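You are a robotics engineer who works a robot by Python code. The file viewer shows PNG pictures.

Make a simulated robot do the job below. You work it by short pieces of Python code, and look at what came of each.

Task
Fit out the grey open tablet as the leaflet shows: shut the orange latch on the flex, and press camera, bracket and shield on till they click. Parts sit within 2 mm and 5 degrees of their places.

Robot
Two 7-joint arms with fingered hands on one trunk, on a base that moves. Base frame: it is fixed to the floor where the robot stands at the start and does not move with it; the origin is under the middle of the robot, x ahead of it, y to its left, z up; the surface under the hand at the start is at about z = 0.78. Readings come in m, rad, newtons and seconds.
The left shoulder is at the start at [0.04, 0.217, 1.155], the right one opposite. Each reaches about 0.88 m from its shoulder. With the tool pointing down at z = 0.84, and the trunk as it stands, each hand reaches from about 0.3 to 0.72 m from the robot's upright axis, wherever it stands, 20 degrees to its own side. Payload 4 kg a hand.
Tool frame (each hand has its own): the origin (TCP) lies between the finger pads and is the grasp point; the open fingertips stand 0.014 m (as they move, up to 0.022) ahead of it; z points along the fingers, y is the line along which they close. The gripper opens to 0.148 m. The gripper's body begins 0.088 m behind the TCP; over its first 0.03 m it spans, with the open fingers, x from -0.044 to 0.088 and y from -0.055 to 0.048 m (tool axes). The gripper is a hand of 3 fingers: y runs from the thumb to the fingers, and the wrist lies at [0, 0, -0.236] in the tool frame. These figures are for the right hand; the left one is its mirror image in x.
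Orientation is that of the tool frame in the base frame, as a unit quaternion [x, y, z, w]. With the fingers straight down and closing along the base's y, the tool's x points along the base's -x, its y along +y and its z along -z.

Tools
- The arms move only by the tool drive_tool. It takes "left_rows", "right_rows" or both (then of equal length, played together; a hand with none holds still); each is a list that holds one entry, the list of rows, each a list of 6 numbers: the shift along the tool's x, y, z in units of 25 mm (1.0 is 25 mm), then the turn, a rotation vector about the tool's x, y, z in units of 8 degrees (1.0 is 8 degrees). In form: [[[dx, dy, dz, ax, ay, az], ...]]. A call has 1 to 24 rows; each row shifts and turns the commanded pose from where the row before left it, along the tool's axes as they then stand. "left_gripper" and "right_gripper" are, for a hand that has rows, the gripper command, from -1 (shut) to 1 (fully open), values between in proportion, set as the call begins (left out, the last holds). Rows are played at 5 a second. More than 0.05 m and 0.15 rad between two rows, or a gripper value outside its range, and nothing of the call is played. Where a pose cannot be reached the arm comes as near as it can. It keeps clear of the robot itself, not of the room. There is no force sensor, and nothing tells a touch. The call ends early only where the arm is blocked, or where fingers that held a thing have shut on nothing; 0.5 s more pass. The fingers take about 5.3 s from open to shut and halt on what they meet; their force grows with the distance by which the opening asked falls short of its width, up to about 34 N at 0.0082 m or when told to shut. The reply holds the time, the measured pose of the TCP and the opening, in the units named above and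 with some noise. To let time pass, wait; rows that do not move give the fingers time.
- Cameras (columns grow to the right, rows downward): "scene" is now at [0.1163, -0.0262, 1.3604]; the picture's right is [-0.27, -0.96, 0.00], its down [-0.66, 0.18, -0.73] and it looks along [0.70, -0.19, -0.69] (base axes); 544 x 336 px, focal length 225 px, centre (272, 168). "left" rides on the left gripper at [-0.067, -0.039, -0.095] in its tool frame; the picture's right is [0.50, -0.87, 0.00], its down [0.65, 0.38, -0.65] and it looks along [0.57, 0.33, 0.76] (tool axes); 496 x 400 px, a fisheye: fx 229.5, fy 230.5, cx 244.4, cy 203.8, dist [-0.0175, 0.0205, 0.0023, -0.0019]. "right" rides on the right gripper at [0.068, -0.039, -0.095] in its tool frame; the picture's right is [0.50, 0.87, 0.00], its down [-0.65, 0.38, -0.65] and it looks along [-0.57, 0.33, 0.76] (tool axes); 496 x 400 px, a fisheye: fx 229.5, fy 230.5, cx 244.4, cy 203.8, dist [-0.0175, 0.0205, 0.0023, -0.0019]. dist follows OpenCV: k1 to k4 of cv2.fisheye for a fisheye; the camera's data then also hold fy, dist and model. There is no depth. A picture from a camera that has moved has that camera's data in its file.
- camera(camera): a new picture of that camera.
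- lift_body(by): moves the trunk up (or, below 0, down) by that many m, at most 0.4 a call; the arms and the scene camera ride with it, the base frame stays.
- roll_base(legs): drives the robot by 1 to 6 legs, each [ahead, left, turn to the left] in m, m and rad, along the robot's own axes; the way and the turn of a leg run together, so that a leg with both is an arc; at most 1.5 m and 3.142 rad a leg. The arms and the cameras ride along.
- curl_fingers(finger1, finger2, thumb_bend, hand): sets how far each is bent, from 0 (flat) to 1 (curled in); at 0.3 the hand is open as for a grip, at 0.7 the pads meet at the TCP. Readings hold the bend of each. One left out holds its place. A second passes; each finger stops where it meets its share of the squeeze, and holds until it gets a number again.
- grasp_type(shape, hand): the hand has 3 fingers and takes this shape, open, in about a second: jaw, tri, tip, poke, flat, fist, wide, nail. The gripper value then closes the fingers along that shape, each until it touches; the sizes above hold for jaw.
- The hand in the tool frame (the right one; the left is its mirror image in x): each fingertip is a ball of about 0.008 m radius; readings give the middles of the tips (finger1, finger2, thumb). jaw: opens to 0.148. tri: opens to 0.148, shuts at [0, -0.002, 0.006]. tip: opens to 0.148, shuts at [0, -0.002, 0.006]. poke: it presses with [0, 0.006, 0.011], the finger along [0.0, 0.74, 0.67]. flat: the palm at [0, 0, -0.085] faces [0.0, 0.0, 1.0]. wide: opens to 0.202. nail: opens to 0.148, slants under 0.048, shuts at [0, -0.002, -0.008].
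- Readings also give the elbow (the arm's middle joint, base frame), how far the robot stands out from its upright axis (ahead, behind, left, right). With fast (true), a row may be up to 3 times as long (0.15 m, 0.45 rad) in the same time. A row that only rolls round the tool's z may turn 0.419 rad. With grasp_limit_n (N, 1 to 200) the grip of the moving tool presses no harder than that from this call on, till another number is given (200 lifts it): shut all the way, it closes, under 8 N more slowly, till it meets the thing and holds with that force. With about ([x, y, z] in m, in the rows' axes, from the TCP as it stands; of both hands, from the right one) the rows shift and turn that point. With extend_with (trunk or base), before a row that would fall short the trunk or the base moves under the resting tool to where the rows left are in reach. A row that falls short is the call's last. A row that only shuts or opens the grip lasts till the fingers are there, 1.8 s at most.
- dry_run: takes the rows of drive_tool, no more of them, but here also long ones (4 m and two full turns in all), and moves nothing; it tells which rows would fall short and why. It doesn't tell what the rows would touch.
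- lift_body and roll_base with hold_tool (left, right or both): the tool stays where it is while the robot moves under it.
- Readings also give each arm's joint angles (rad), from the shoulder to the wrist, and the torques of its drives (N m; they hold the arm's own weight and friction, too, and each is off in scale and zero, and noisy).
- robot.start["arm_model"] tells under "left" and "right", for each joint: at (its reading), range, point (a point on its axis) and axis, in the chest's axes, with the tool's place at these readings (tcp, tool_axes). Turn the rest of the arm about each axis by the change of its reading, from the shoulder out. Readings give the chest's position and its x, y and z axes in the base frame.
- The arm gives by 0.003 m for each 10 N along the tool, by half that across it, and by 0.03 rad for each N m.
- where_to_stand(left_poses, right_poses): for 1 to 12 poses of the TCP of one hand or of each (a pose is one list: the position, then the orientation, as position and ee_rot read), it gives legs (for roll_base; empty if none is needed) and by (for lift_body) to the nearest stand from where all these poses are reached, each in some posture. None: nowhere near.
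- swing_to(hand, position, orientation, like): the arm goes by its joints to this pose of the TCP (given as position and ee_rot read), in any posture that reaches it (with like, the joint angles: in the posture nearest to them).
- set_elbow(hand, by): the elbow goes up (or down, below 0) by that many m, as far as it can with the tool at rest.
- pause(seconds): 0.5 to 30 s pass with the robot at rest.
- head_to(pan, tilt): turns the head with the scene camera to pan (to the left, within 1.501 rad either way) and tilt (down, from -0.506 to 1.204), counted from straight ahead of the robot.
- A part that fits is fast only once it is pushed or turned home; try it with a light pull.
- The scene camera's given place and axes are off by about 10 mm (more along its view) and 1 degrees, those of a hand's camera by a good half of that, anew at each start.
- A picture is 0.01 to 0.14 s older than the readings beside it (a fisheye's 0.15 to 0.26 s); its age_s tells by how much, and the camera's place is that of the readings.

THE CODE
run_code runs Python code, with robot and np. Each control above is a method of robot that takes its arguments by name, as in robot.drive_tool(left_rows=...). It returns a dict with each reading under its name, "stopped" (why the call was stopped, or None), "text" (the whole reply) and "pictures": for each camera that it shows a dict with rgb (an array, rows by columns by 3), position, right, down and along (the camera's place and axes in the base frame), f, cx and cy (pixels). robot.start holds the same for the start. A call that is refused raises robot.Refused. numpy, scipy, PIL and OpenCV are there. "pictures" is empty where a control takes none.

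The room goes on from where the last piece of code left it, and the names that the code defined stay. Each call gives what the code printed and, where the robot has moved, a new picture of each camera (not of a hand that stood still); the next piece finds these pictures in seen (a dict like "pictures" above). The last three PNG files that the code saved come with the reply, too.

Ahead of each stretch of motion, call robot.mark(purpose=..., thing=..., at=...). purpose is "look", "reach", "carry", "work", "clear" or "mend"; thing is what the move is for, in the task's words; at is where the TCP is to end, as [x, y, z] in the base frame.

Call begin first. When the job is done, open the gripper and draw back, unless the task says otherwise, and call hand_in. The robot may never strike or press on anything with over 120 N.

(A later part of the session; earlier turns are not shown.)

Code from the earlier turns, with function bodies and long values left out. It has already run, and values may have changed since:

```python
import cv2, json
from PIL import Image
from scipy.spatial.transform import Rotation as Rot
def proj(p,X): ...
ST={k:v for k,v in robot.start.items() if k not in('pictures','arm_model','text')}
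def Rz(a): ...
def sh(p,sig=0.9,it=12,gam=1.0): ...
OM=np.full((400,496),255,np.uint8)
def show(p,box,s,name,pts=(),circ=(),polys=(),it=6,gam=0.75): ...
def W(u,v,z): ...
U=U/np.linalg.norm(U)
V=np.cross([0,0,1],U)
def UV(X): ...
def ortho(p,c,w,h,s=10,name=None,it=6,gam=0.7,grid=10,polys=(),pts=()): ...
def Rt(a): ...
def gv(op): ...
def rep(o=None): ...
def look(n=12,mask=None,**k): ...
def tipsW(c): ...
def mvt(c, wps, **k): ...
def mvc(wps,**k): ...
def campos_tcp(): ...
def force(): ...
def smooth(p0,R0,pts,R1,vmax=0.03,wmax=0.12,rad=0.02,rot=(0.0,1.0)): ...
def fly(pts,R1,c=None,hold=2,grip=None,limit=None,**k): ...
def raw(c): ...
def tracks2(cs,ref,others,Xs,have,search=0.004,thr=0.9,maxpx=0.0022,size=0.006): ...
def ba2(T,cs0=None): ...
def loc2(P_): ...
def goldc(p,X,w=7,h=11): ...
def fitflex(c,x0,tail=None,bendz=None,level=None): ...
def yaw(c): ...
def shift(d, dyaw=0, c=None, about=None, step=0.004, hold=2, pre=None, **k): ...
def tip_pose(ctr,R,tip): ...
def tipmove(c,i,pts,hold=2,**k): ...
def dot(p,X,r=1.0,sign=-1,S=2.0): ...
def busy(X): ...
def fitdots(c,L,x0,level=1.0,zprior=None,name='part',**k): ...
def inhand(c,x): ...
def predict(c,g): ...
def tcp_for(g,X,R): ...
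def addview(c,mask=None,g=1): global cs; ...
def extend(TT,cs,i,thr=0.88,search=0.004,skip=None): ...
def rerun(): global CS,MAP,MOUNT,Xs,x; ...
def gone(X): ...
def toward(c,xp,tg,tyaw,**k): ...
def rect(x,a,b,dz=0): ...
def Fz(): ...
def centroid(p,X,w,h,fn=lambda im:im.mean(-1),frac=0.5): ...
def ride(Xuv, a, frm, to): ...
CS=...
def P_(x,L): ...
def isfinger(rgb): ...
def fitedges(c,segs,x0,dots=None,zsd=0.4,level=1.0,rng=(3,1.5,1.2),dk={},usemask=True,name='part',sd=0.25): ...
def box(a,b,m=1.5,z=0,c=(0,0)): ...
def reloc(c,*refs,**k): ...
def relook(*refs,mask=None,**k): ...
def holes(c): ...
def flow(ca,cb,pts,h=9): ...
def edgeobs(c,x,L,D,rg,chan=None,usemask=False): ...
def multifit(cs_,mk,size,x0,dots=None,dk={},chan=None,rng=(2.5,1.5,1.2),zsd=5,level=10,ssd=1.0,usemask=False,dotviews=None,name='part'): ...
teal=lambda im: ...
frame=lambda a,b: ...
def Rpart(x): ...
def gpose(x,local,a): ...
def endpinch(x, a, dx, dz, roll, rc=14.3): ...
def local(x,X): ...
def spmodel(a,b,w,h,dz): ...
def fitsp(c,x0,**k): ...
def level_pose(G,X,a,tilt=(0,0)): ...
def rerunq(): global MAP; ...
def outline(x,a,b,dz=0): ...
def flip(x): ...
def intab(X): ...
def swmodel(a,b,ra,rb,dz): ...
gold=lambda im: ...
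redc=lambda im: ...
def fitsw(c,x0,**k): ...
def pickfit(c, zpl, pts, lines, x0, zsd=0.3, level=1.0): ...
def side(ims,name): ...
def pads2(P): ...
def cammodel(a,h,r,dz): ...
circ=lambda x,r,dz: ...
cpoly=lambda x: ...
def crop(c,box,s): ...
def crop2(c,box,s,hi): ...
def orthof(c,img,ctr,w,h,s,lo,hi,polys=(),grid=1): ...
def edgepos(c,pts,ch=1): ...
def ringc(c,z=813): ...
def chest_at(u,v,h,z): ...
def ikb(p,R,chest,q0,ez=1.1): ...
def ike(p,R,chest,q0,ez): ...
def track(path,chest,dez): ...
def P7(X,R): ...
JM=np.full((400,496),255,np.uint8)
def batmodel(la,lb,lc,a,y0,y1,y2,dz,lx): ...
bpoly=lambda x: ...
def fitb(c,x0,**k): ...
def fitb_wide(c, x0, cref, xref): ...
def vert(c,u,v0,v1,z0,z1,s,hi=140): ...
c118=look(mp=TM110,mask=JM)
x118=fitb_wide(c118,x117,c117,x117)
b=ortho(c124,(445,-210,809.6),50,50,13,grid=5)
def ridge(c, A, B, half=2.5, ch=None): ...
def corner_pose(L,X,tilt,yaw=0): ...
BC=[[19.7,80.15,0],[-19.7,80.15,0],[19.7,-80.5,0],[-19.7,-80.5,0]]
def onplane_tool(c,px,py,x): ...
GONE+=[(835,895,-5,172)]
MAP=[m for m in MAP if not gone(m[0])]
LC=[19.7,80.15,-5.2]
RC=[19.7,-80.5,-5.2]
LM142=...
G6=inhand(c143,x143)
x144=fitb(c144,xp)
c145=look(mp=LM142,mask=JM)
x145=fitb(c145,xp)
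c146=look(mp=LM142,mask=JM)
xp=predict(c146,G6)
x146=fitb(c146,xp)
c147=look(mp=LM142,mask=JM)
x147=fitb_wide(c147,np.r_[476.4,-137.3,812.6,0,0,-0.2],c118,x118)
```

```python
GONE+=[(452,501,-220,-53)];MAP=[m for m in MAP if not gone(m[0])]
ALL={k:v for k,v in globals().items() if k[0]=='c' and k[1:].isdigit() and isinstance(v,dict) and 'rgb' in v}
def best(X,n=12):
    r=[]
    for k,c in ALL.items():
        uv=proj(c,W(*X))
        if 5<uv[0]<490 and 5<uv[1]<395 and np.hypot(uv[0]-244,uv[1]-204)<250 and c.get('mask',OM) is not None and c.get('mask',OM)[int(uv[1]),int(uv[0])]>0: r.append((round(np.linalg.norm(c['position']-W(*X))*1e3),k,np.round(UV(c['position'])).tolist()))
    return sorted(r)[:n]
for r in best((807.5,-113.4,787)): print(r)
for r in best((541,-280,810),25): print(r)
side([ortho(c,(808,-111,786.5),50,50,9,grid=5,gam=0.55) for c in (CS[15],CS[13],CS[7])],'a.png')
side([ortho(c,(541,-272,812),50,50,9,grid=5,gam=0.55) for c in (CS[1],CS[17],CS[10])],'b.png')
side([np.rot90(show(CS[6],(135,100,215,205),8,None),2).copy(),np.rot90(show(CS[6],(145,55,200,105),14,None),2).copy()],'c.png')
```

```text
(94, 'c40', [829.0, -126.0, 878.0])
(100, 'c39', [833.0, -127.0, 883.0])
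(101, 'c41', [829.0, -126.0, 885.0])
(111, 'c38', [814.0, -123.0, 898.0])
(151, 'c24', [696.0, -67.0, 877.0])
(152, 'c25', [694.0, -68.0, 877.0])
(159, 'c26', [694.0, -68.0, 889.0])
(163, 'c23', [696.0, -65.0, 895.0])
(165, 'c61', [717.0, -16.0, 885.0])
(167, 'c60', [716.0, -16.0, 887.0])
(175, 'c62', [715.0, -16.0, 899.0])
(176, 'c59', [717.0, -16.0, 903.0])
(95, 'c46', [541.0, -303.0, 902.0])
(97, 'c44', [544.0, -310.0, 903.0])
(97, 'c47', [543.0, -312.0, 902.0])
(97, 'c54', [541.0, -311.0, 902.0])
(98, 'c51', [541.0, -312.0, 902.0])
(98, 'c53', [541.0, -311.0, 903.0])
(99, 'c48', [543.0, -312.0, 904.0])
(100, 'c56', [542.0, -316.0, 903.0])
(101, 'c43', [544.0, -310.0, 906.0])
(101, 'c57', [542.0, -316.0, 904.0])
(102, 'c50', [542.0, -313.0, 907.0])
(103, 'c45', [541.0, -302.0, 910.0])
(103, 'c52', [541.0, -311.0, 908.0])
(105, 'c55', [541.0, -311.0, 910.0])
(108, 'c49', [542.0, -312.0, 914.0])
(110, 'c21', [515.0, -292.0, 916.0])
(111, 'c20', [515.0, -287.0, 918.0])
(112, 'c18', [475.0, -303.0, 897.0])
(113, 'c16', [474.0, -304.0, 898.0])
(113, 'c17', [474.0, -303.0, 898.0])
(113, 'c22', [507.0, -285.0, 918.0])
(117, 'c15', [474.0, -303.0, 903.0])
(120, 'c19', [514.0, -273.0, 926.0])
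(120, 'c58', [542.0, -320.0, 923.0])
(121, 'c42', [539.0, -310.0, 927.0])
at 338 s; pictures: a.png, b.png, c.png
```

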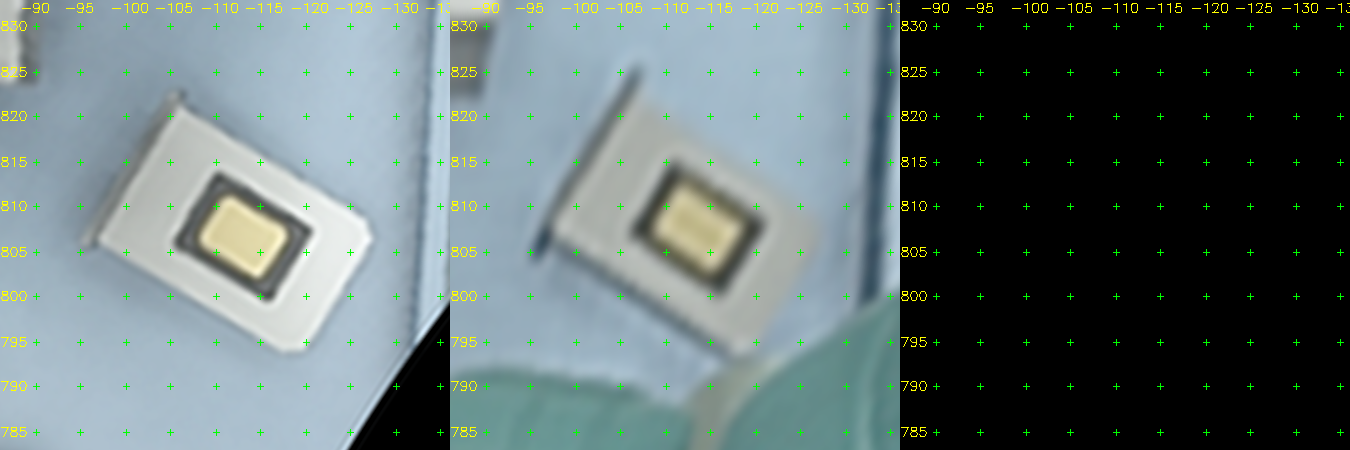

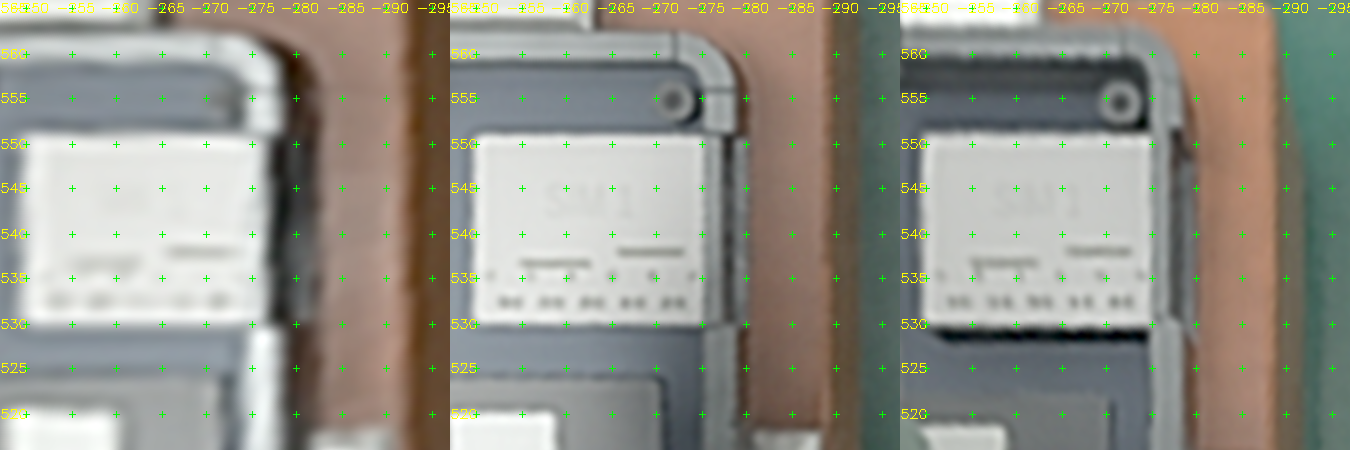

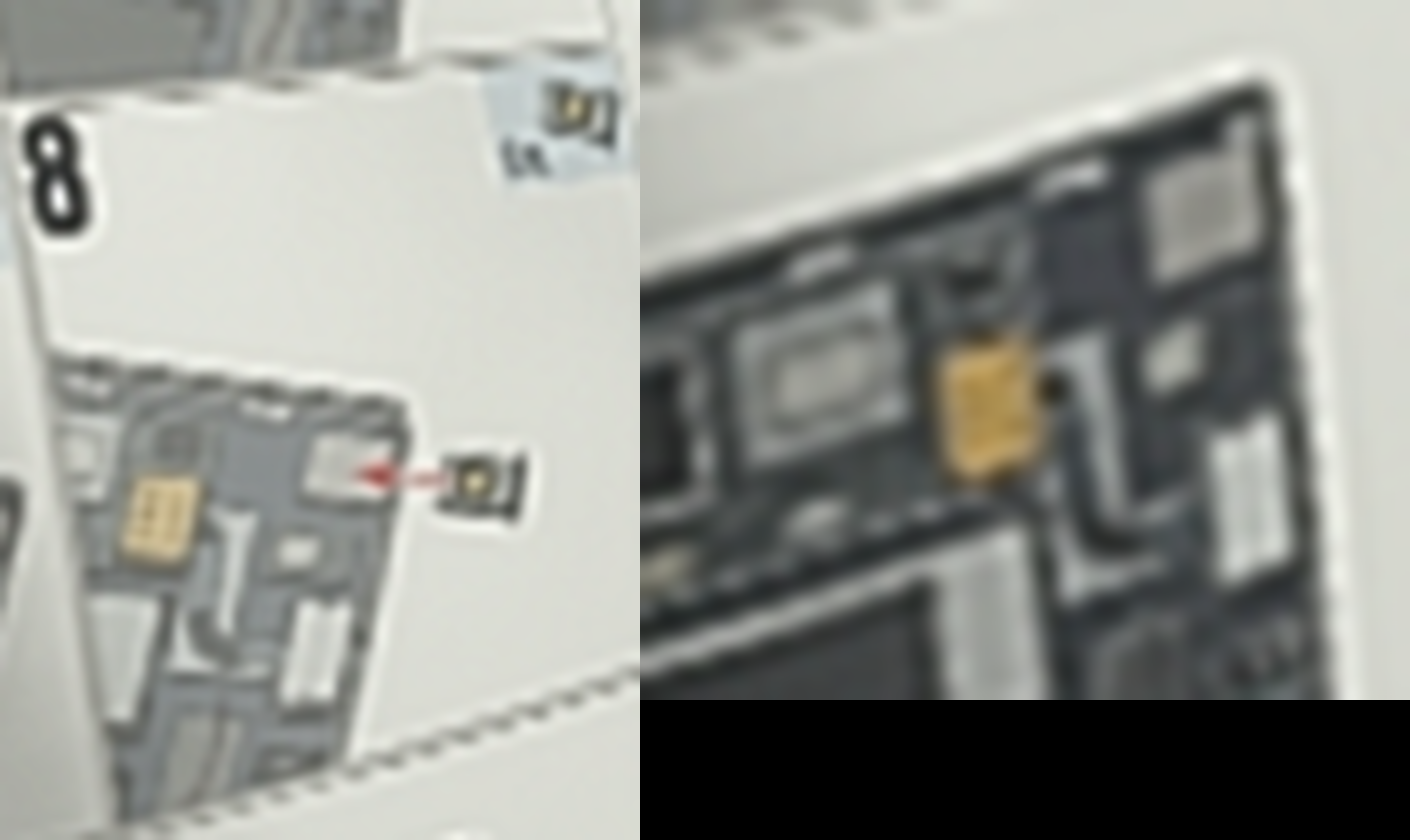

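```python
import inspect
print(best((540,-278,809),20))
print(best((807,-113,786),20))
```

```text
[(96, 'c46', [541.0, -303.0, 902.0]), (99, 'c44', [544.0, -310.0, 903.0]), (99, 'c47', [543.0, -312.0, 902.0]), (99, 'c51', [541.0, -312.0, 902.0]), (99, 'c53', [541.0, -311.0, 903.0]), (99, 'c54', [541.0, -311.0, 902.0]), (101, 'c48', [543.0, -312.0, 904.0]), (101, 'c56', [542.0, -316.0, 903.0]), (102, 'c57', [542.0, -316.0, 904.0]), (103, 'c43', [544.0, -310.0, 906.0]), (104, 'c45', [541.0, -302.0, 910.0]), (104, 'c50', [542.0, -313.0, 907.0]), (104, 'c52', [541.0, -311.0, 908.0]), (106, 'c55', [541.0, -311.0, 910.0]), (110, 'c49', [542.0, -312.0, 914.0]), (111, 'c21', [515.0, -292.0, 916.0]), (112, 'c18', [475.0, -303.0, 897.0]), (112, 'c20', [515.0, -287.0, 918.0]), (114, 'c16', [474.0, -304.0, 898.0]), (114, 'c17', [474.0, -303.0, 898.0])]
[(96, 'c40', [829.0, -126.0, 878.0]), (102, 'c39', [833.0, -127.0, 883.0]), (102, 'c41', [829.0, -126.0, 885.0]), (112, 'c38', [814.0, -123.0, 898.0]), (151, 'c24', [696.0, -67.0, 877.0]), (152, 'c25', [694.0, -68.0, 877.0]), (159, 'c26', [694.0, -68.0, 889.0]), (163, 'c23', [696.0, -65.0, 895.0]), (165, 'c61', [717.0, -16.0, 885.0]), (167, 'c60', [716.0, -16.0, 887.0]), (175, 'c62', [715.0, -16.0, 899.0]), (177, 'c59', [717.0, -16.0, 903.0]), (279, 'c92', [826.0, 150.0, 877.0]), (279, 'c93', [826.0, 150.0, 876.0]), (280, 'c88', [825.0, 144.0, 896.0]), (280, 'c94', [826.0, 151.0, 877.0]), (285, 'c95', [827.0, 151.0, 893.0]), (286, 'c96', [826.0, 151.0, 894.0]), (353, 'c105', [477.0, -77.0, 906.0]), (362, 'c19', [514.0, -273.0, 926.0])]
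at 338 s; pictures: none, as the robot has not moved
```

```python
side([ortho(ALL[k],(540,-270,811),50,44,12,grid=5,gam=0.6) for k in ['c46','c56']]+[ortho(CS[1],(540,-270,811),50,44,12,grid=5,gam=0.6)],'a.png')
side([ortho(ALL[k],(809,-111,786.5),44,44,13,grid=5,gam=0.6) for k in ['c40','c38','c24']],'b.png')
for i,c in enumerate(CS): print(i,UV(c['position']),c.get('cam'))
```

```text
0 [ 353.4  -237.78 1173.01] None
1 [ 552.9  -384.95  955.62] right
2 [ 486.64 -238.3   941.09] right
3 [606.41  78.62 941.9 ] right
4 [677.9  -26.51 915.56] right
5 [ 587.62 -633.67 1024.83] right
6 [ 598.81 -630.92 1005.83] right
7 [724.66 -46.   902.44] right
8 [689.36 -42.38 874.8 ] right
9 [689.27 -43.16 887.63] right
10 [ 475.2  -306.93  911.11] right
11 [ 514.56 -274.28  926.77] right
12 [ 507.83 -285.43  918.24] right
13 [695.73 -65.49 895.01] right
14 [ 447.24 -205.58  911.12] right
15 [ 812.98 -122.53  897.61] right
16 [ 451.17 -208.03  917.79] right
17 [ 539.15 -310.33  926.75] right
18 [ 452.18 -201.19  903.76] right
19 [ 433.25 -106.04  915.58] right
20 [502.81 -77.17 924.8 ] right
21 [824.42 143.99 896.42] right
at 338 s; pictures: a.png, b.png
```

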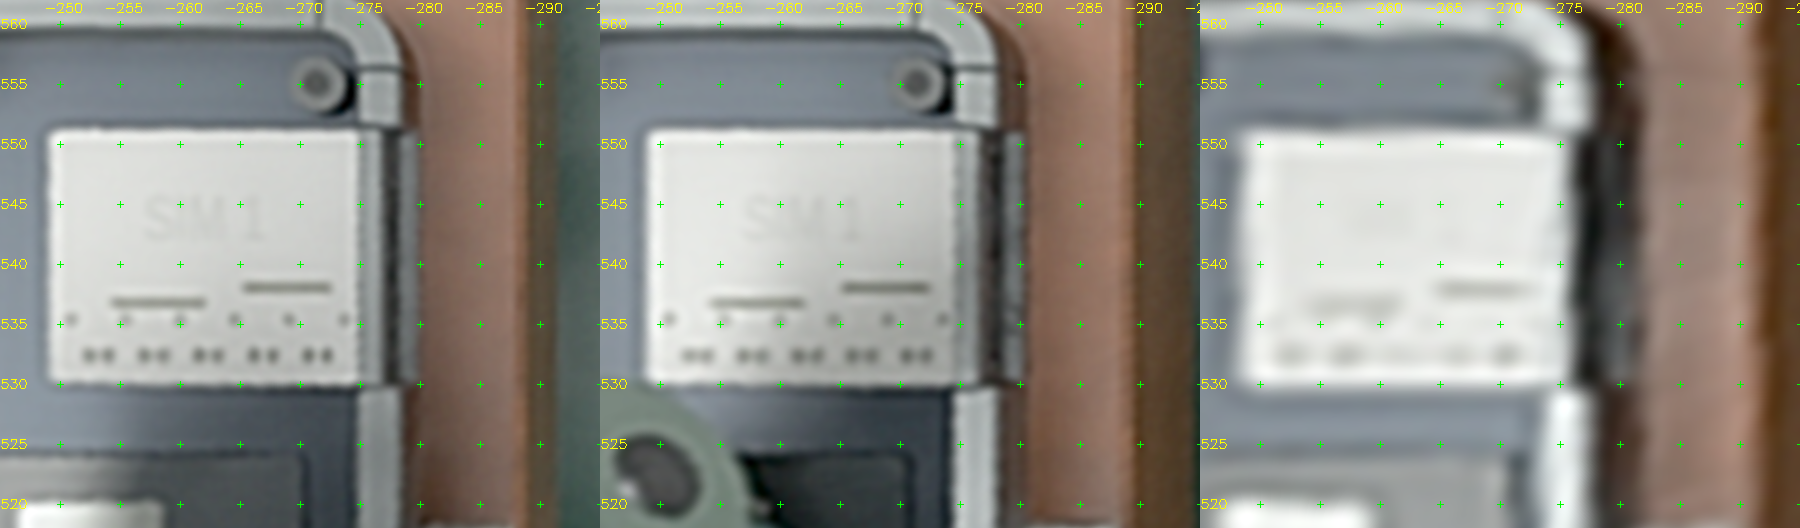

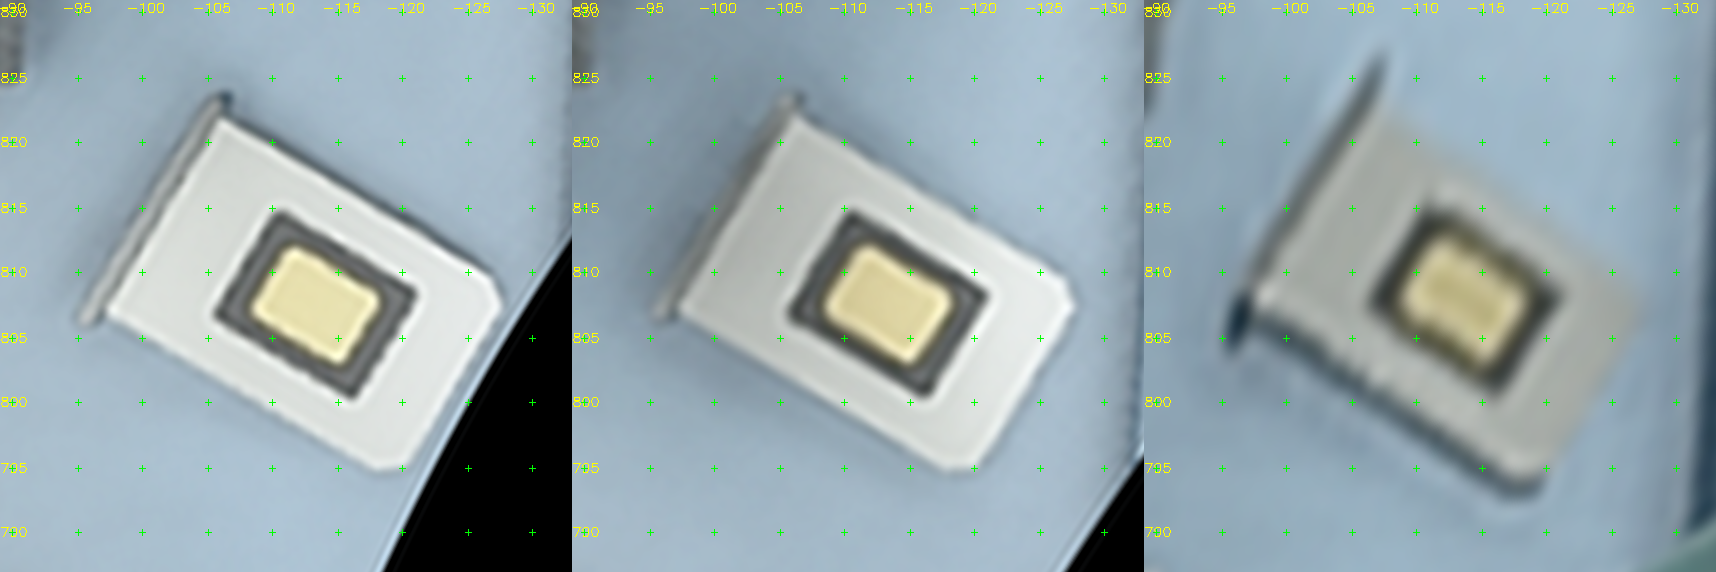

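```python
def prof(c,us,vs,z,it=6):
    im=sh(c,it=it,gam=1)['rgb'].astype(np.float32) if it else c['rgb'].astype(np.float32)
    X=(np.asarray(us)[:,None,None]*U+np.asarray(vs)[None,:,None]*V+np.array([0,0,z]))*1e-3;uv=proj(c,X).astype(np.float32)
    return cv2.remap(im,uv[...,0],uv[...,1],cv2.INTER_CUBIC).mean(0)
vs=np.arange(-270,-294,-0.02)
views=[('CS2',CS[2]),('CS11',CS[11]),('c21',ALL['c21']),('c46',ALL['c46']),('c47',ALL['c47']),('c56',ALL['c56']),('CS1',CS[1]),('CS5',CS[5]),('CS6',CS[6])]
rows=[]
for k,c in views:
    for us in (np.arange(533,549,.25),np.arange(521,528,.25)):
        p=prof(c,us,vs,812.0);im=np.tile((np.clip(p/255,0,1)**0.55*255).astype(np.uint8)[None],(44,1,1)).copy()
        cp=UV(c['position']);cv2.putText(im,'%s tan %.3f'%(k,(-278-cp[1])/(cp[2]-812)),(1000,20),0,0.5,(255,255,0),1);rows.append(im)
    rows.append(np.zeros((14,len(vs),3),np.uint8))
    for v in range(-270,-294,-1):
        x=int((-270-v)*50);cv2.line(rows[-1],(x,0),(x,14),(0,255,0),1);cv2.putText(rows[-1],'%d'%-v,(x+2,11),0,0.35,(255,255,255),1)
Image.fromarray(np.vstack(rows)).save('a.png')
c=CS[1];uv=proj(c,W(540,-278,809)).astype(int);a=crop2(c,(uv[0]-45,uv[1]-40,uv[0]+45,uv[1]+40),8,200)
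c=CS[6];uv=proj(c,W(540,-278,809)).astype(int);print(uv);b=crop2(c,(max(0,uv[0]-45),max(0,uv[1]-40),uv[0]+45,uv[1]+40),8,200)
side([a,b],'b.png')
```

```text
[594 -40]
Traceback (most recent call last):
  File "code227", line 17, in <module>
    c=CS[6];uv=proj(c,W(540,-278,809)).astype(int);print(uv);b=crop2(c,(max(0,uv[0]-45),max(0,uv[1]-40),uv[0]+45,uv[1]+40),8,200)
                                                               ~~~~~^^^^^^^^^^^^^^^^^^^^^^^^^^^^^^^^^^^^^^^^^^^^^^^^^^^^^^^^^^^^^
  File "code153", line 5, in crop2
    return (np.clip(cv2.resize(im,None,fx=s,fy=s,interpolation=cv2.INTER_CUBIC)/hi,0,1)**0.7*255).astype(np.uint8)
                    ~~~~~~~~~~^^^^^^^^^^^^^^^^^^^^^^^^^^^^^^^^^^^^^^^^^^^^^^^^^
cv2.error: OpenCV(4.12.0) /io/opencv/modules/imgproc/src/resize.cpp:4208: error: (-215:Assertion failed) !ssize.empty() in function 'resize'
at 338 s; pictures: a.png
```

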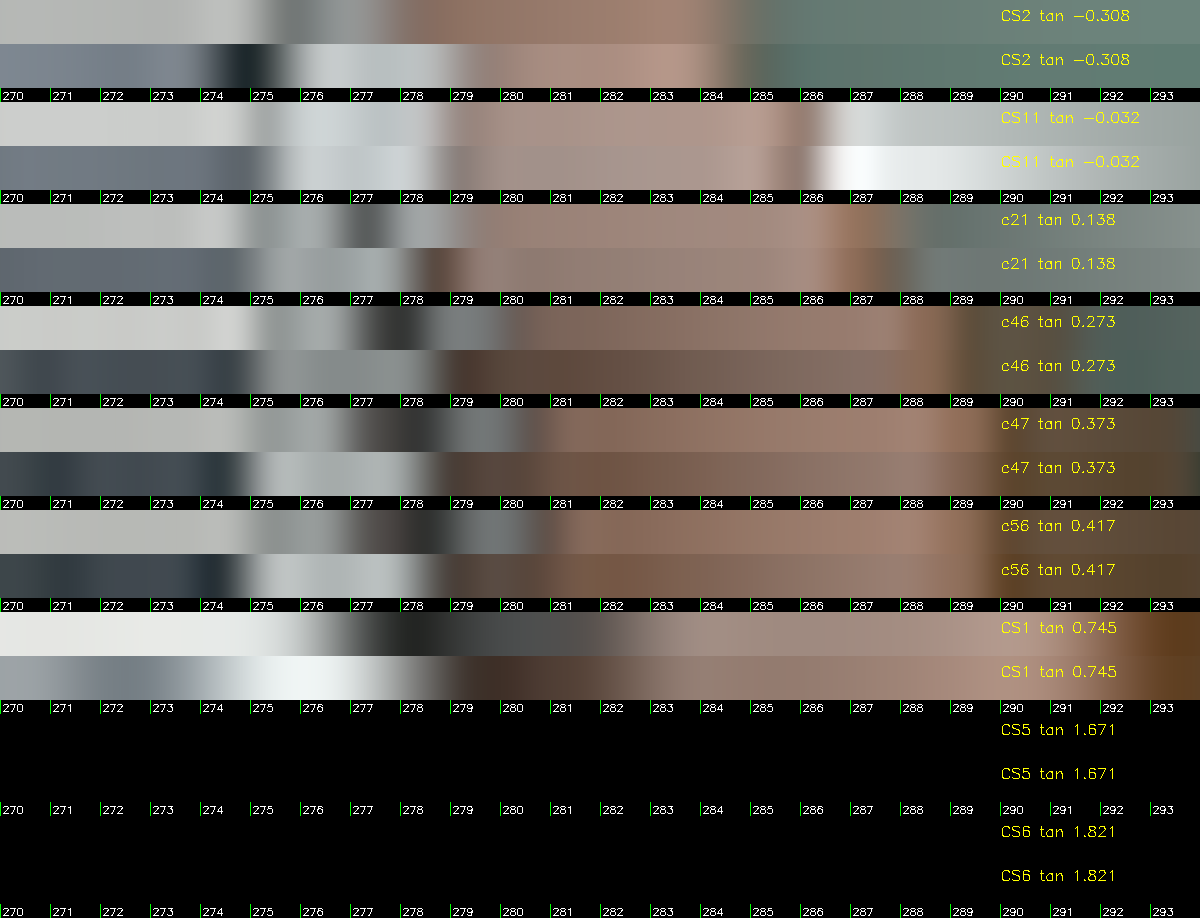

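```python
for k in ['c39','c40','c24','c25','c26','c60','c61','c62','c92','c94','c95']:
    c=ALL[k];print(k,UV(c['tcp'][0]),np.round(c['tips']*1e3,1).tolist(),UV(c['tcp'][1][:,2]))
side([show(ALL[k],(150,110,350,310),3,None,circ=[(X,0.008) for X in tipsW(ALL[k])]) for k in ['c39','c41','c24']],'a.png')
side([show(ALL[k],(150,110,350,310),3,None,circ=[(X,0.008) for X in tipsW(ALL[k])]) for k in ['c26','c62','c95']],'b.png')
print(sorted(ALL.keys(),key=lambda s:int(''.join(ch for ch in s if ch.isdigit()) or 0)))
```

```text
c39 [879.36 -72.45 791.72] [[23.7, 14.3, -8.2], [-23.8, 14.4, -8.9], [-0.2, -28.2, -7.8]] [   -0.31    -0.27 -1000.  ]
c40 [875.55 -71.53 786.63] [[5.4, 2.6, -8.5], [-23.3, 13.4, -7.9], [0.1, -23.9, -8.8]] [   -0.54     0.57 -1000.  ]
c24 [767.21 -63.16 785.37] [[18.1, 10.9, -8.2], [-18.1, 9.3, -8.0], [0.3, -22.2, -7.8]] [   -1.88     1.11 -1000.  ]
c25 [765.45 -63.61 785.45] [[11.8, 7.1, -9.3], [-12.9, 6.4, -9.5], [0.1, -15.4, -9.0]] [   -1.46    -0.07 -1000.  ]
c26 [765.72 -63.8  797.48] [[12.6, 7.4, -8.0], [-11.6, 6.7, -7.8], [0.1, -15.4, -9.0]] [   -1.19     1.27 -1000.  ]
c60 [689.17 -80.62 794.03] [[30.1, 16.7, -5.1], [-29.3, 17.8, -7.1], [-0.1, -33.9, -6.1]] [ 250.5  -140.54 -957.86]
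c61 [689.64 -80.12 791.88] [[27.1, 17.0, -9.0], [-1.6, 1.8, -12.0], [0.4, -31.0, -8.0]] [ 247.85 -141.15 -958.46]
c62 [687.95 -80.42 805.95] [[27.1, 17.0, -9.0], [-1.6, 1.8, -12.0], [0.4, -31.0, -8.0]] [ 249.31 -140.22 -958.22]
c92 [754.74 129.49 787.53] [[13.0, 6.9, -8.1], [-13.1, 7.7, -7.4], [-0.1, -14.7, -7.3]] [ -15.92  -59.86 -998.08]
c94 [754.78 131.23 787.28] [[10.4, 4.7, -7.9], [-9.5, 6.0, -7.9], [0.2, -7.6, -7.5]] [ -14.03  -59.15 -998.15]
c95 [754.77 130.93 803.49] [[10.4, 4.7, -7.9], [-9.5, 6.0, -7.9], [0.2, -7.6, -7.5]] [ -16.91  -57.16 -998.22]
['c7', 'c8', 'c9', 'c10', 'c11', 'c12', 'c13', 'c14', 'c15', 'c16', 'c17', 'c18', 'c19', 'c20', 'c21', 'c22', 'c23', 'c24', 'c25', 'c26', 'c27', 'c28', 'c29', 'c30', 'c31', 'c32', 'c33', 'c34', 'c35', 'c36', 'c37', 'c38', 'c39', 'c40', 'c41', 'c42', 'c43', 'c44', 'c45', 'c46', 'c47', 'c48', 'c49', 'c50', 'c51', 'c52', 'c53', 'c54', 'c55', 'c56', 'c57', 'c58', 'c59', 'c60', 'c61', 'c62', 'c63', 'c64', 'c65', 'c66', 'c67', 'c68', 'c69', 'c70', 'c71', 'c72', 'c73', 'c74', 'c75', 'c76', 'c77', 'c78', 'c79', 'c80', 'c81', 'c82', 'c83', 'c84', 'c85', 'c86', 'c87', 'c88', 'c89', 'c90', 'c91', 'c92', 'c93', 'c94', 'c95', 'c96', 'c97', 'c98', 'c99', 'c100', 'c101', 'c102', 'c103', 'c104', 'c105', 'c106', 'c107', 'c108', 'c109', 'c110', 'c111', 'c112', 'c113', 'c114', 'c115', 'c116', 'c117', 'c118', 'c119', 'c120', 'c121', 'c122', 'c123', 'c124', 'c125', 'c126', 'c127', 'c128', 'c129', 'c130', 'c131', 'c132', 'c133', 'c134', 'c135', 'c136', 'c137', 'c138', 'c139', 'c140', 'c141', 'c142', 'c143', 'c144', 'c145', 'c146', 'c147']
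at 338 s; pictures: a.png, b.png
```

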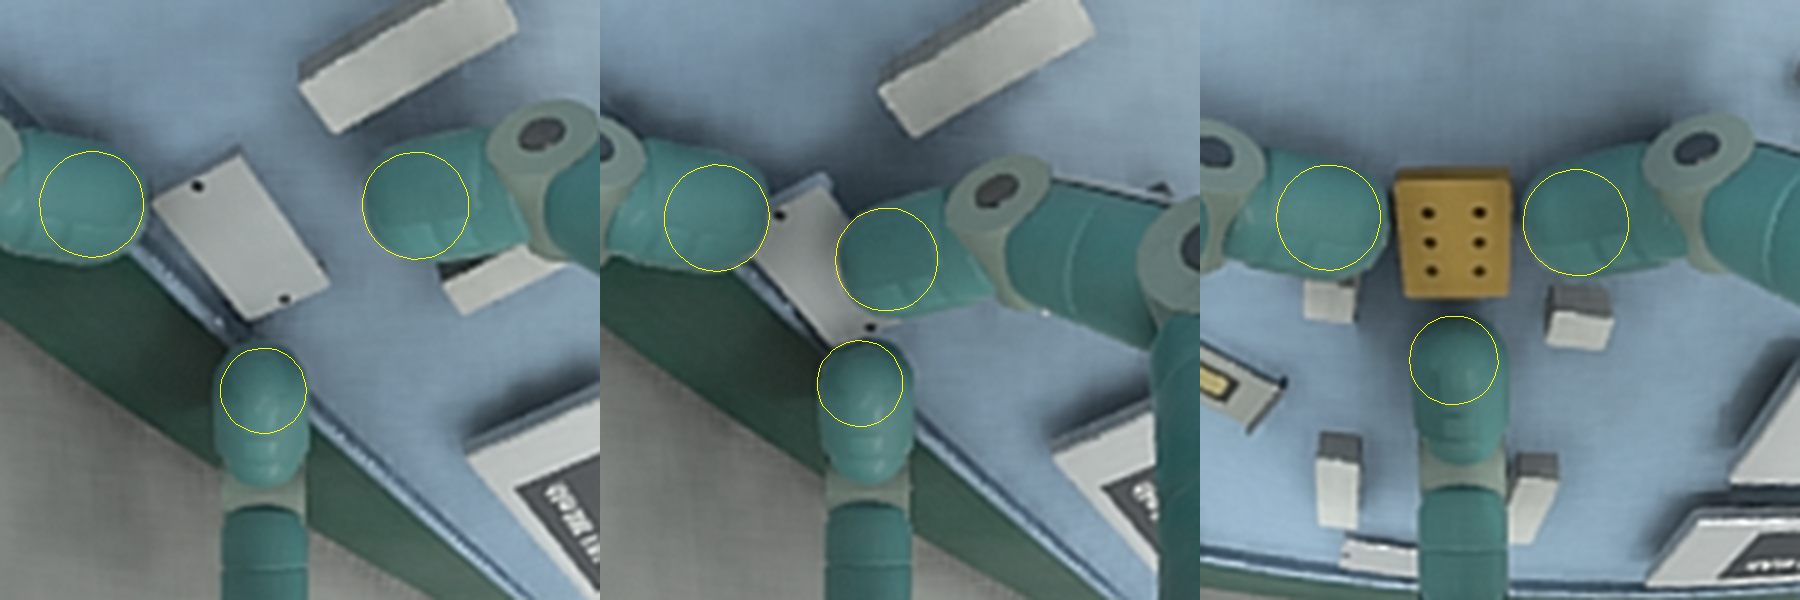

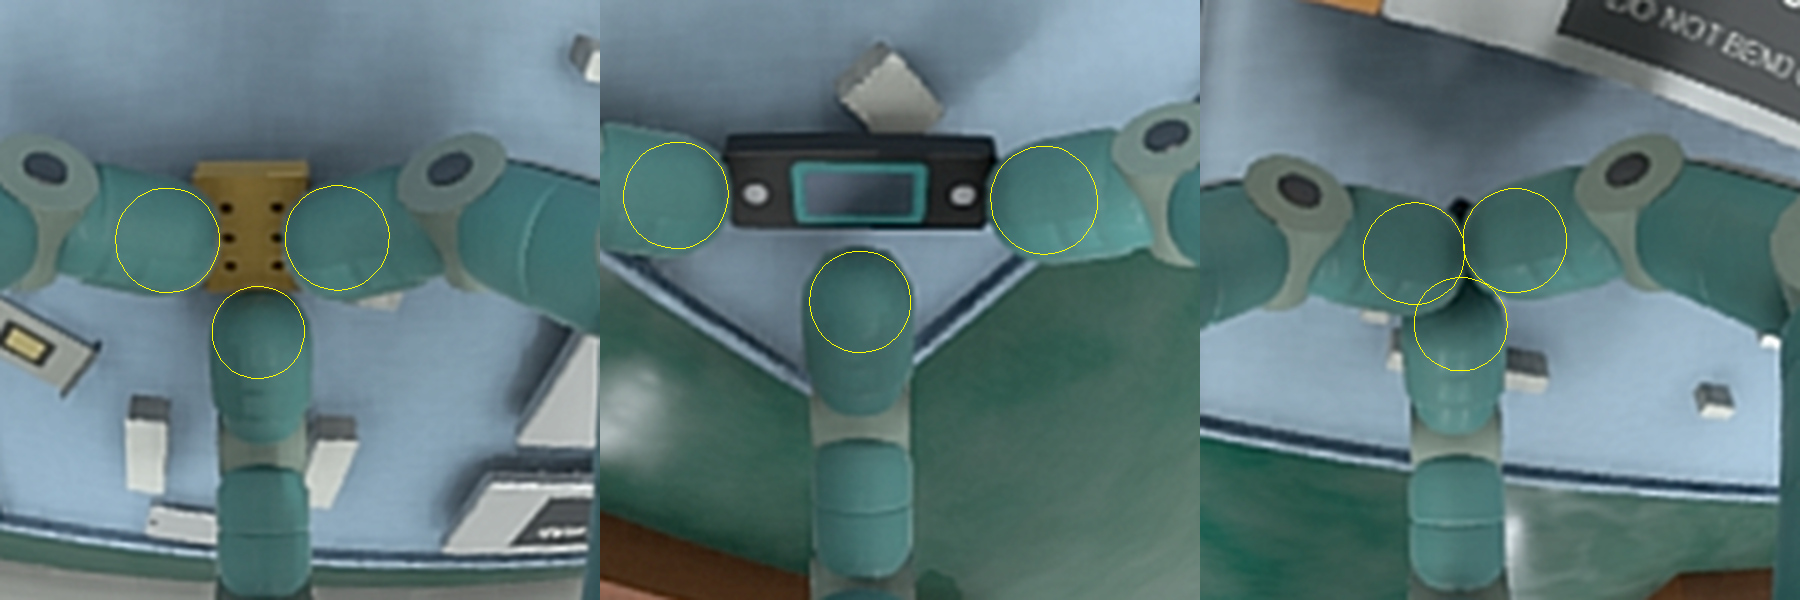

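```python
import re
names=[k for k in globals() if re.match(r'^x[a-zA-Z]*\d+$',k) and isinstance(globals()[k],np.ndarray) and globals()[k].shape==(6,)]
for k in names:
    n=re.findall(r'\d+',k)[0];c=ALL.get('c'+n)
    if c is None or not(59<=int(n)<=91): continue
    x=globals()[k];Rp=Rot.from_rotvec(np.r_[x[3:5],0],degrees=True).as_matrix()@Rz(x[5])
    tl=[np.round(Rp.T@(UV(t)-x[:3]),1).tolist() for t in tipsW(c)]
    g=inhand(c,x)
    print(k,'t %.0f'%c['st'].get('time',0),np.round(x,1),'tips in part',tl,'part z in tool',np.round(g[1][:,2],3))
print([k for k in ST])
```

```text
x71 t 0 [729.3 164.  789.8   0.6  -0.2 364.7] tips in part [[-30.3, -4.7, 3.7], [0.7, 48.1, 9.2], [29.1, -4.1, 3.2]] part z in tool [-0.094  0.06  -0.994]
x72 t 0 [729.6 165.5 790.2   0.8   1.3 361.8] tips in part [[-26.6, -3.7, 4.7], [-1.2, 11.2, 10.0], [27.4, -4.2, 4.6]] part z in tool [-0.105  0.037 -0.994]
x73 t 0 [730.1 165.1 795.8   1.2   0.2 361.8] tips in part [[-25.9, -4.7, 5.6], [-1.5, 11.1, 10.8], [27.5, -3.9, 4.1]] part z in tool [-0.089  0.05  -0.995]
x74 t 0 [433.4 -38.1 832.5  -0.2  -1.6 362.6] tips in part [[-26.1, -4.3, 5.0], [0.2, 11.6, 10.9], [27.9, -3.9, 4.8]] part z in tool [-0.08   0.08  -0.994]
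x75 t 0 [435.6 -41.5 815.2   0.8   2.3 361.2] tips in part [[-27.3, -3.4, 4.0], [-1.0, 12.0, 11.0], [27.7, -3.4, 5.3]] part z in tool [-0.092  0.027 -0.995]
x76 t 0 [434.6 -40.5 814.1   1.3  -1.8  -2.5] tips in part [[-26.8, -4.3, 5.1], [-0.9, 12.4, 10.6], [28.2, -1.6, 3.3]] part z in tool [-0.062  0.074 -0.995]
x77 t 0 [434.6 -40.1 813.1   1.1  -0.6  -0.5] tips in part [[-27.0, -3.8, 4.4], [-0.9, 12.4, 10.6], [28.0, -2.3, 4.1]] part z in tool [-0.078  0.052 -0.996]
x78 t 0 [434.6 -40.  811.5   0.6  -1.3 359.1] tips in part [[-30.7, -5.7, 6.3], [-2.3, 45.8, 12.6], [30.9, -6.3, 4.2]] part z in tool [-0.074  0.06  -0.995]
x80 t 0 [746.2  85.8 789.    0.    0.    9.4] tips in part [[-17.0, -0.5, 20.8], [9.4, 15.6, 20.5], [10.5, -16.6, 20.0]] part z in tool [ 0.006 -0.001 -1.   ]
x81 t 0 [746.2  85.7 788.9   0.2   0.5   9.7] tips in part [[-19.1, -0.4, 5.5], [7.2, 15.9, 5.7], [8.5, -16.2, 5.2]] part z in tool [-0.008 -0.013 -1.   ]
x82 t 0 [745.9  86.4 788.7  -2.    0.6   8.3] tips in part [[-10.7, -0.5, 6.5], [3.0, 11.7, 5.1], [5.6, -12.9, 4.2]] part z in tool [-0.035  0.016 -0.999]
x83 t 0 [748.4  86.3 797.1   0.1  -0.    8.2] tips in part [[-12.8, 0.0, 5.8], [0.6, 12.2, 4.3], [3.2, -12.4, 4.2]] part z in tool [-0.003 -0.007 -1.   ]
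x87 t 0 [496.2 -41.6 810.8  -1.    3.4  90. ] tips in part [[-22.1, -1.1, 5.9], [2.8, 15.3, 5.1], [5.5, -17.4, 8.2]] part z in tool [ 0.011 -0.06  -0.998]
['stopped', 'time_s', 'left_position', 'left_ee_rot', 'left_opening', 'left_shape', 'left_bend', 'left_fingertips', 'left_joint angles', 'left_joint torques', 'left_elbow', 'right_position', 'right_ee_rot', 'right_opening', 'right_shape', 'right_bend', 'right_fingertips', 'right_joint angles', 'right_joint torques', 'right_elbow', 'trunk travel left (down, up)', 'robot x, y, heading', 'stands out', 'chest position', 'chest axes', 'head pan, tilt', 'right hand out of reach, approached as far as the arm can', "right joints allow a turn about the tool's z of"]
at 338 s; pictures: none, as the robot has not moved
```

```python
def simmk(ga,gb,da,db,pw,nose,dz):
    return box(ga,gb,1.3)+box(da,db,1.3)+[([-9,pw/2,dz],[9,pw/2,dz]),([-9,-pw/2,dz],[9,-pw/2,dz]),([nose,-5.5,dz],[nose,5.5,dz])]
def chipmk(ga,gb,da,db): return box(ga,gb,1.3)+box(da,db,1.3)
xs,ss=multifit([ALL[k] for k in ['c38','c39','c40','c41','c23','c24','c25','c26','c59','c60','c61','c62']],chipmk,[8,6,12.3,8.8],[807.5,-113.4,786.7,0,0,239],rng=(0.9,0.7,0.6))
xs2,ss2=multifit([ALL[k] for k in ['c38','c39','c41']],simmk,[*ss,17,12.5,0],xs,rng=(0.9,0.7,0.6),zsd=0.1,level=1)
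print(np.round(xs,2),np.round(xs2,2))
def simpoly(x,hh=1.8,hw=10,h0=-12.5,ht=1.2,th=1.6):
    return [P_(x,[[-12.5,8.5,0],[11,8.5,0],[12.5,7,0],[12.5,-7,0],[11,-8.5,0],[-12.5,-8.5,0]]),P_(x,[[h0,hw,hh],[h0-ht,hw,hh],[h0-ht,-hw,hh],[h0,-hw,hh]]),outline(x,12.3,8.8)]
side([ortho(ALL[k],(810,-111,786.7),40,40,15,grid=5,gam=0.7,polys=simpoly(xs2)) for k in ['c40','c38','c24']],'a.png')
side([ortho(ALL[k],(810,-111,786.7),40,40,15,grid=5,gam=0.7,polys=simpoly(xs2)) for k in ['c61','c59','c26']],'b.png')
```

```text
part [ 807.58 -113.38  786.82    1.59   -1.49  238.85    8.34    6.22   12.8     9.92] sd [0.01 0.01 0.01 0.19 0.17 0.11] n [46, 46, 46, 46, 46, 46, 44, 46, 46, 46, 46, 46] med 0.1
part [ 807.62 -113.32  786.84    2.05   -0.08  239.09    8.26    6.23   12.87    9.85   17.3    12.46   -0.13] sd [0.01 0.01 0.06 0.48 0.45 0.11] n [97, 97, 97] med 0.1
[ 807.58 -113.38  786.82    1.59   -1.49  238.85] [ 807.62 -113.32  786.84    2.05   -0.08  239.09]
at 338 s; pictures: a.png, b.png
```

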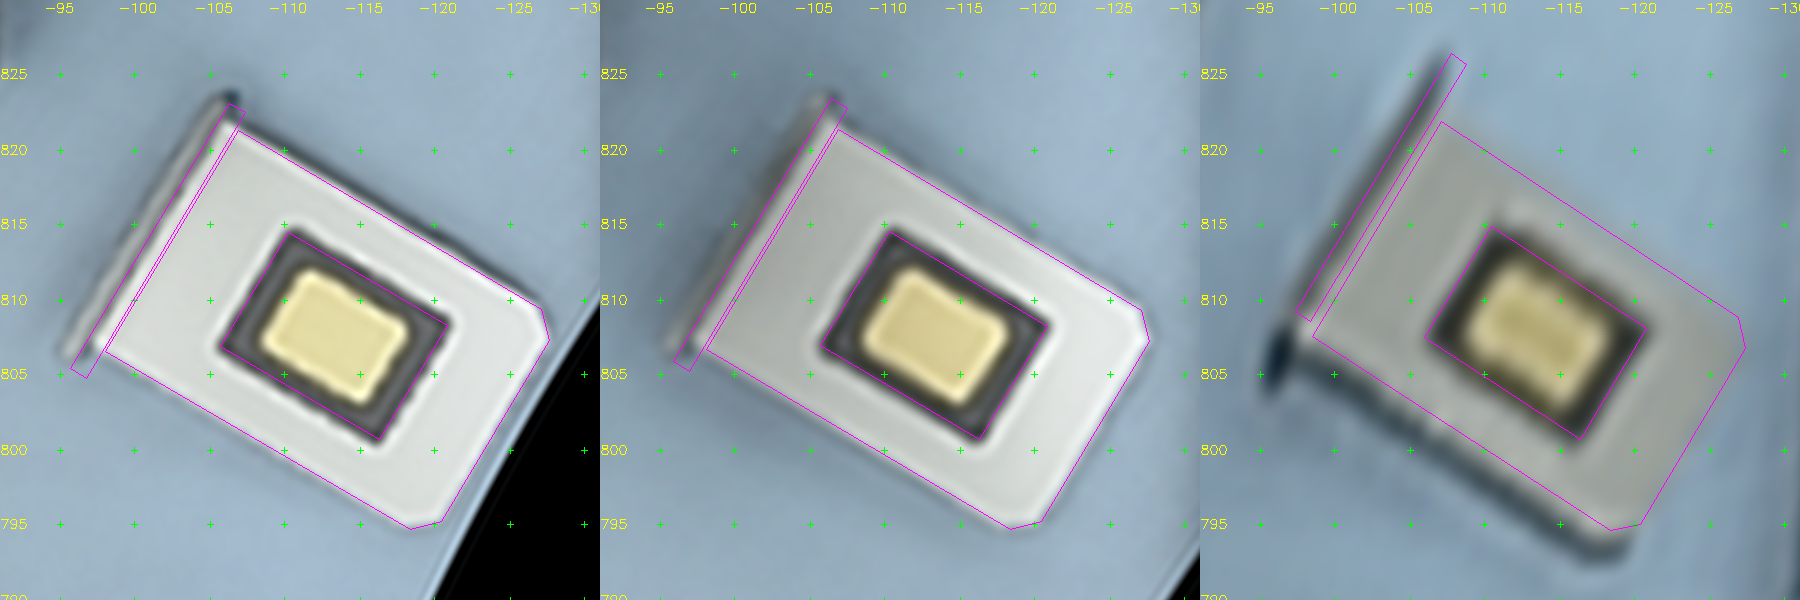

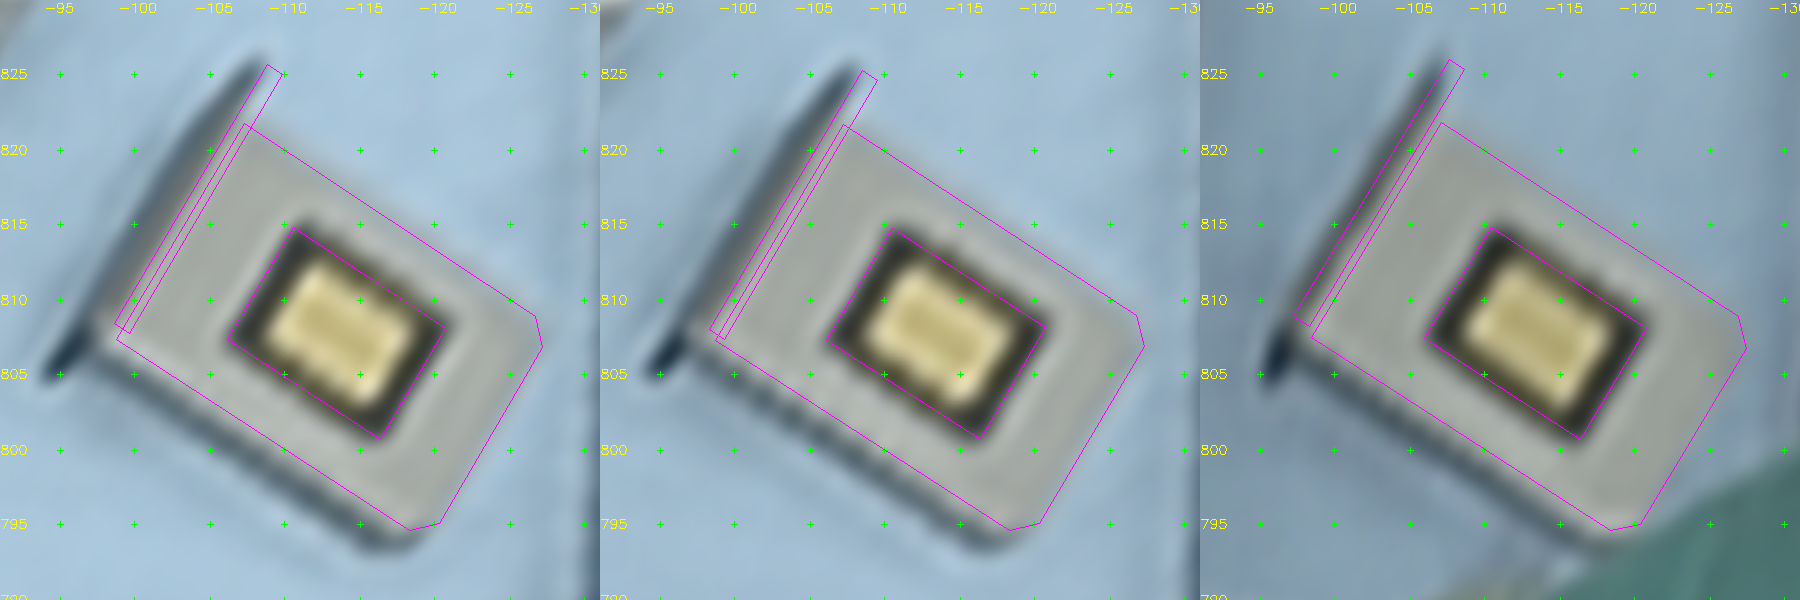

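```python
XS=np.array([807.6,-113.35,786.8,1.75,-1.05,239.0])
def simpoly(x,hh=1.3,hw=9.7,h0=-13.5,ht=1.2):
    return [P_(x,[[h0,8.5,0],[11,8.5,0],[12.5,7,0],[12.5,-7,0],[11,-8.5,0],[h0,-8.5,0]]),P_(x,[[h0,hw,hh],[h0-ht,hw,hh],[h0-ht,-hw,hh],[h0,-hw,hh]]),outline(x,12.3,8.8)]
def Rsim(az,tilt):
    # nose direction az; hand leans back by tilt
    d=np.cos(np.radians(az))*U+np.sin(np.radians(az))*V
    return Rot.from_rotvec(np.cross(d,[0,0,1])*np.radians(tilt)).as_matrix()@Rt(az-30)
def tipsr(r): return np.array([[0.866*r,0.5*r,-8],[-0.866*r,0.5*r,-8],[0,-r,-8]])*1e-3
def pinchpose(M,az,tilt,r=18.6):
    R=Rsim(az,tilt);t=tipsr(r);return UV(W(*M)-R@(t[0]+t[2])/2),R
H=P_(XS,[-14.1,0,1.3])[0];print('head',H)
pk,Rk=pinchpose((H[0],H[1],793.4),239,17);print(pk,UV(Rk[:,2]))
for r in (22,18.6): print([UV(W(*pk)+Rk@t).tolist() for t in tipsr(r)])
pi_,Ri=pinchpose((540.6,-310,816),90,19);print(pi_,[UV(W(*pi_)+Ri@t).tolist() for t in tipsr(18.6)])
def fpoly(p,R,r):
    out=[]
    for t in tipsr(r):
        d=np.r_[t[:2],0];d/=np.linalg.norm(d);n=np.cross(d,[0,0,1])
        out.append([UV(W(*p)+R@(t+d*a*1e-3+n*b*1e-3)) for a,b in [(-8,-4),(-8,4),(-4,8),(40,10),(40,-10),(-4,-8)]])
        for q_ in out[-1]: q_[2]=793
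    return out
side([ortho(ALL[k],(812,-100,793),130,140,6,grid=10,gam=0.7,polys=simpoly(XS)+fpoly(pk,Rk,22)) for k in ['c38','c61']],'a.png')
print(ST['right_joint angles'],ST['chest position'],ST['trunk travel left (down, up)'],ST['robot x, y, heading'])
f_=lambda p,R:[*map(float,W(*p)),*map(float,Rot.from_matrix(R).as_quat())]
print(robot.where_to_stand(right_poses=[f_(pk,Rk),f_(pi_,Ri)])['text'])
print(robot.where_to_stand(right_poses=[f_(pk,Rk)])['text'])
```

```text
head [ 814.8336 -101.3113  788.6013]
[ 809.05 -110.94  788.47] [-150.58 -250.61 -956.3 ]
[[832.0, -109.73, 792.9], [799.42, -126.97, 802.55], [799.34, -90.11, 792.9]]
[[828.64, -109.61, 793.4], [801.09, -124.18, 801.56], [801.03, -93.02, 793.4]]
[ 540.6  -298.6   811.46] [[524.49, -310.0, 816.0], [540.6, -283.62, 825.08], [556.71, -310.0, 816.0]]
[1.426, 2.171, -2.485, 2.374, -2.744, 1.122, 1.134] [0.1054, 0.1205, 1.2547] [-0.424, 0.081] [0.1005, 0.1171, 0.74]
legs: [[-0.075, -0.15, 0.0]]
by: -0.4
legs: [[-0.075, -0.15, 0.0], [0.0, 0.0, 0.262]]
by: -0.3
at 338 s; pictures: scene, a.png
```

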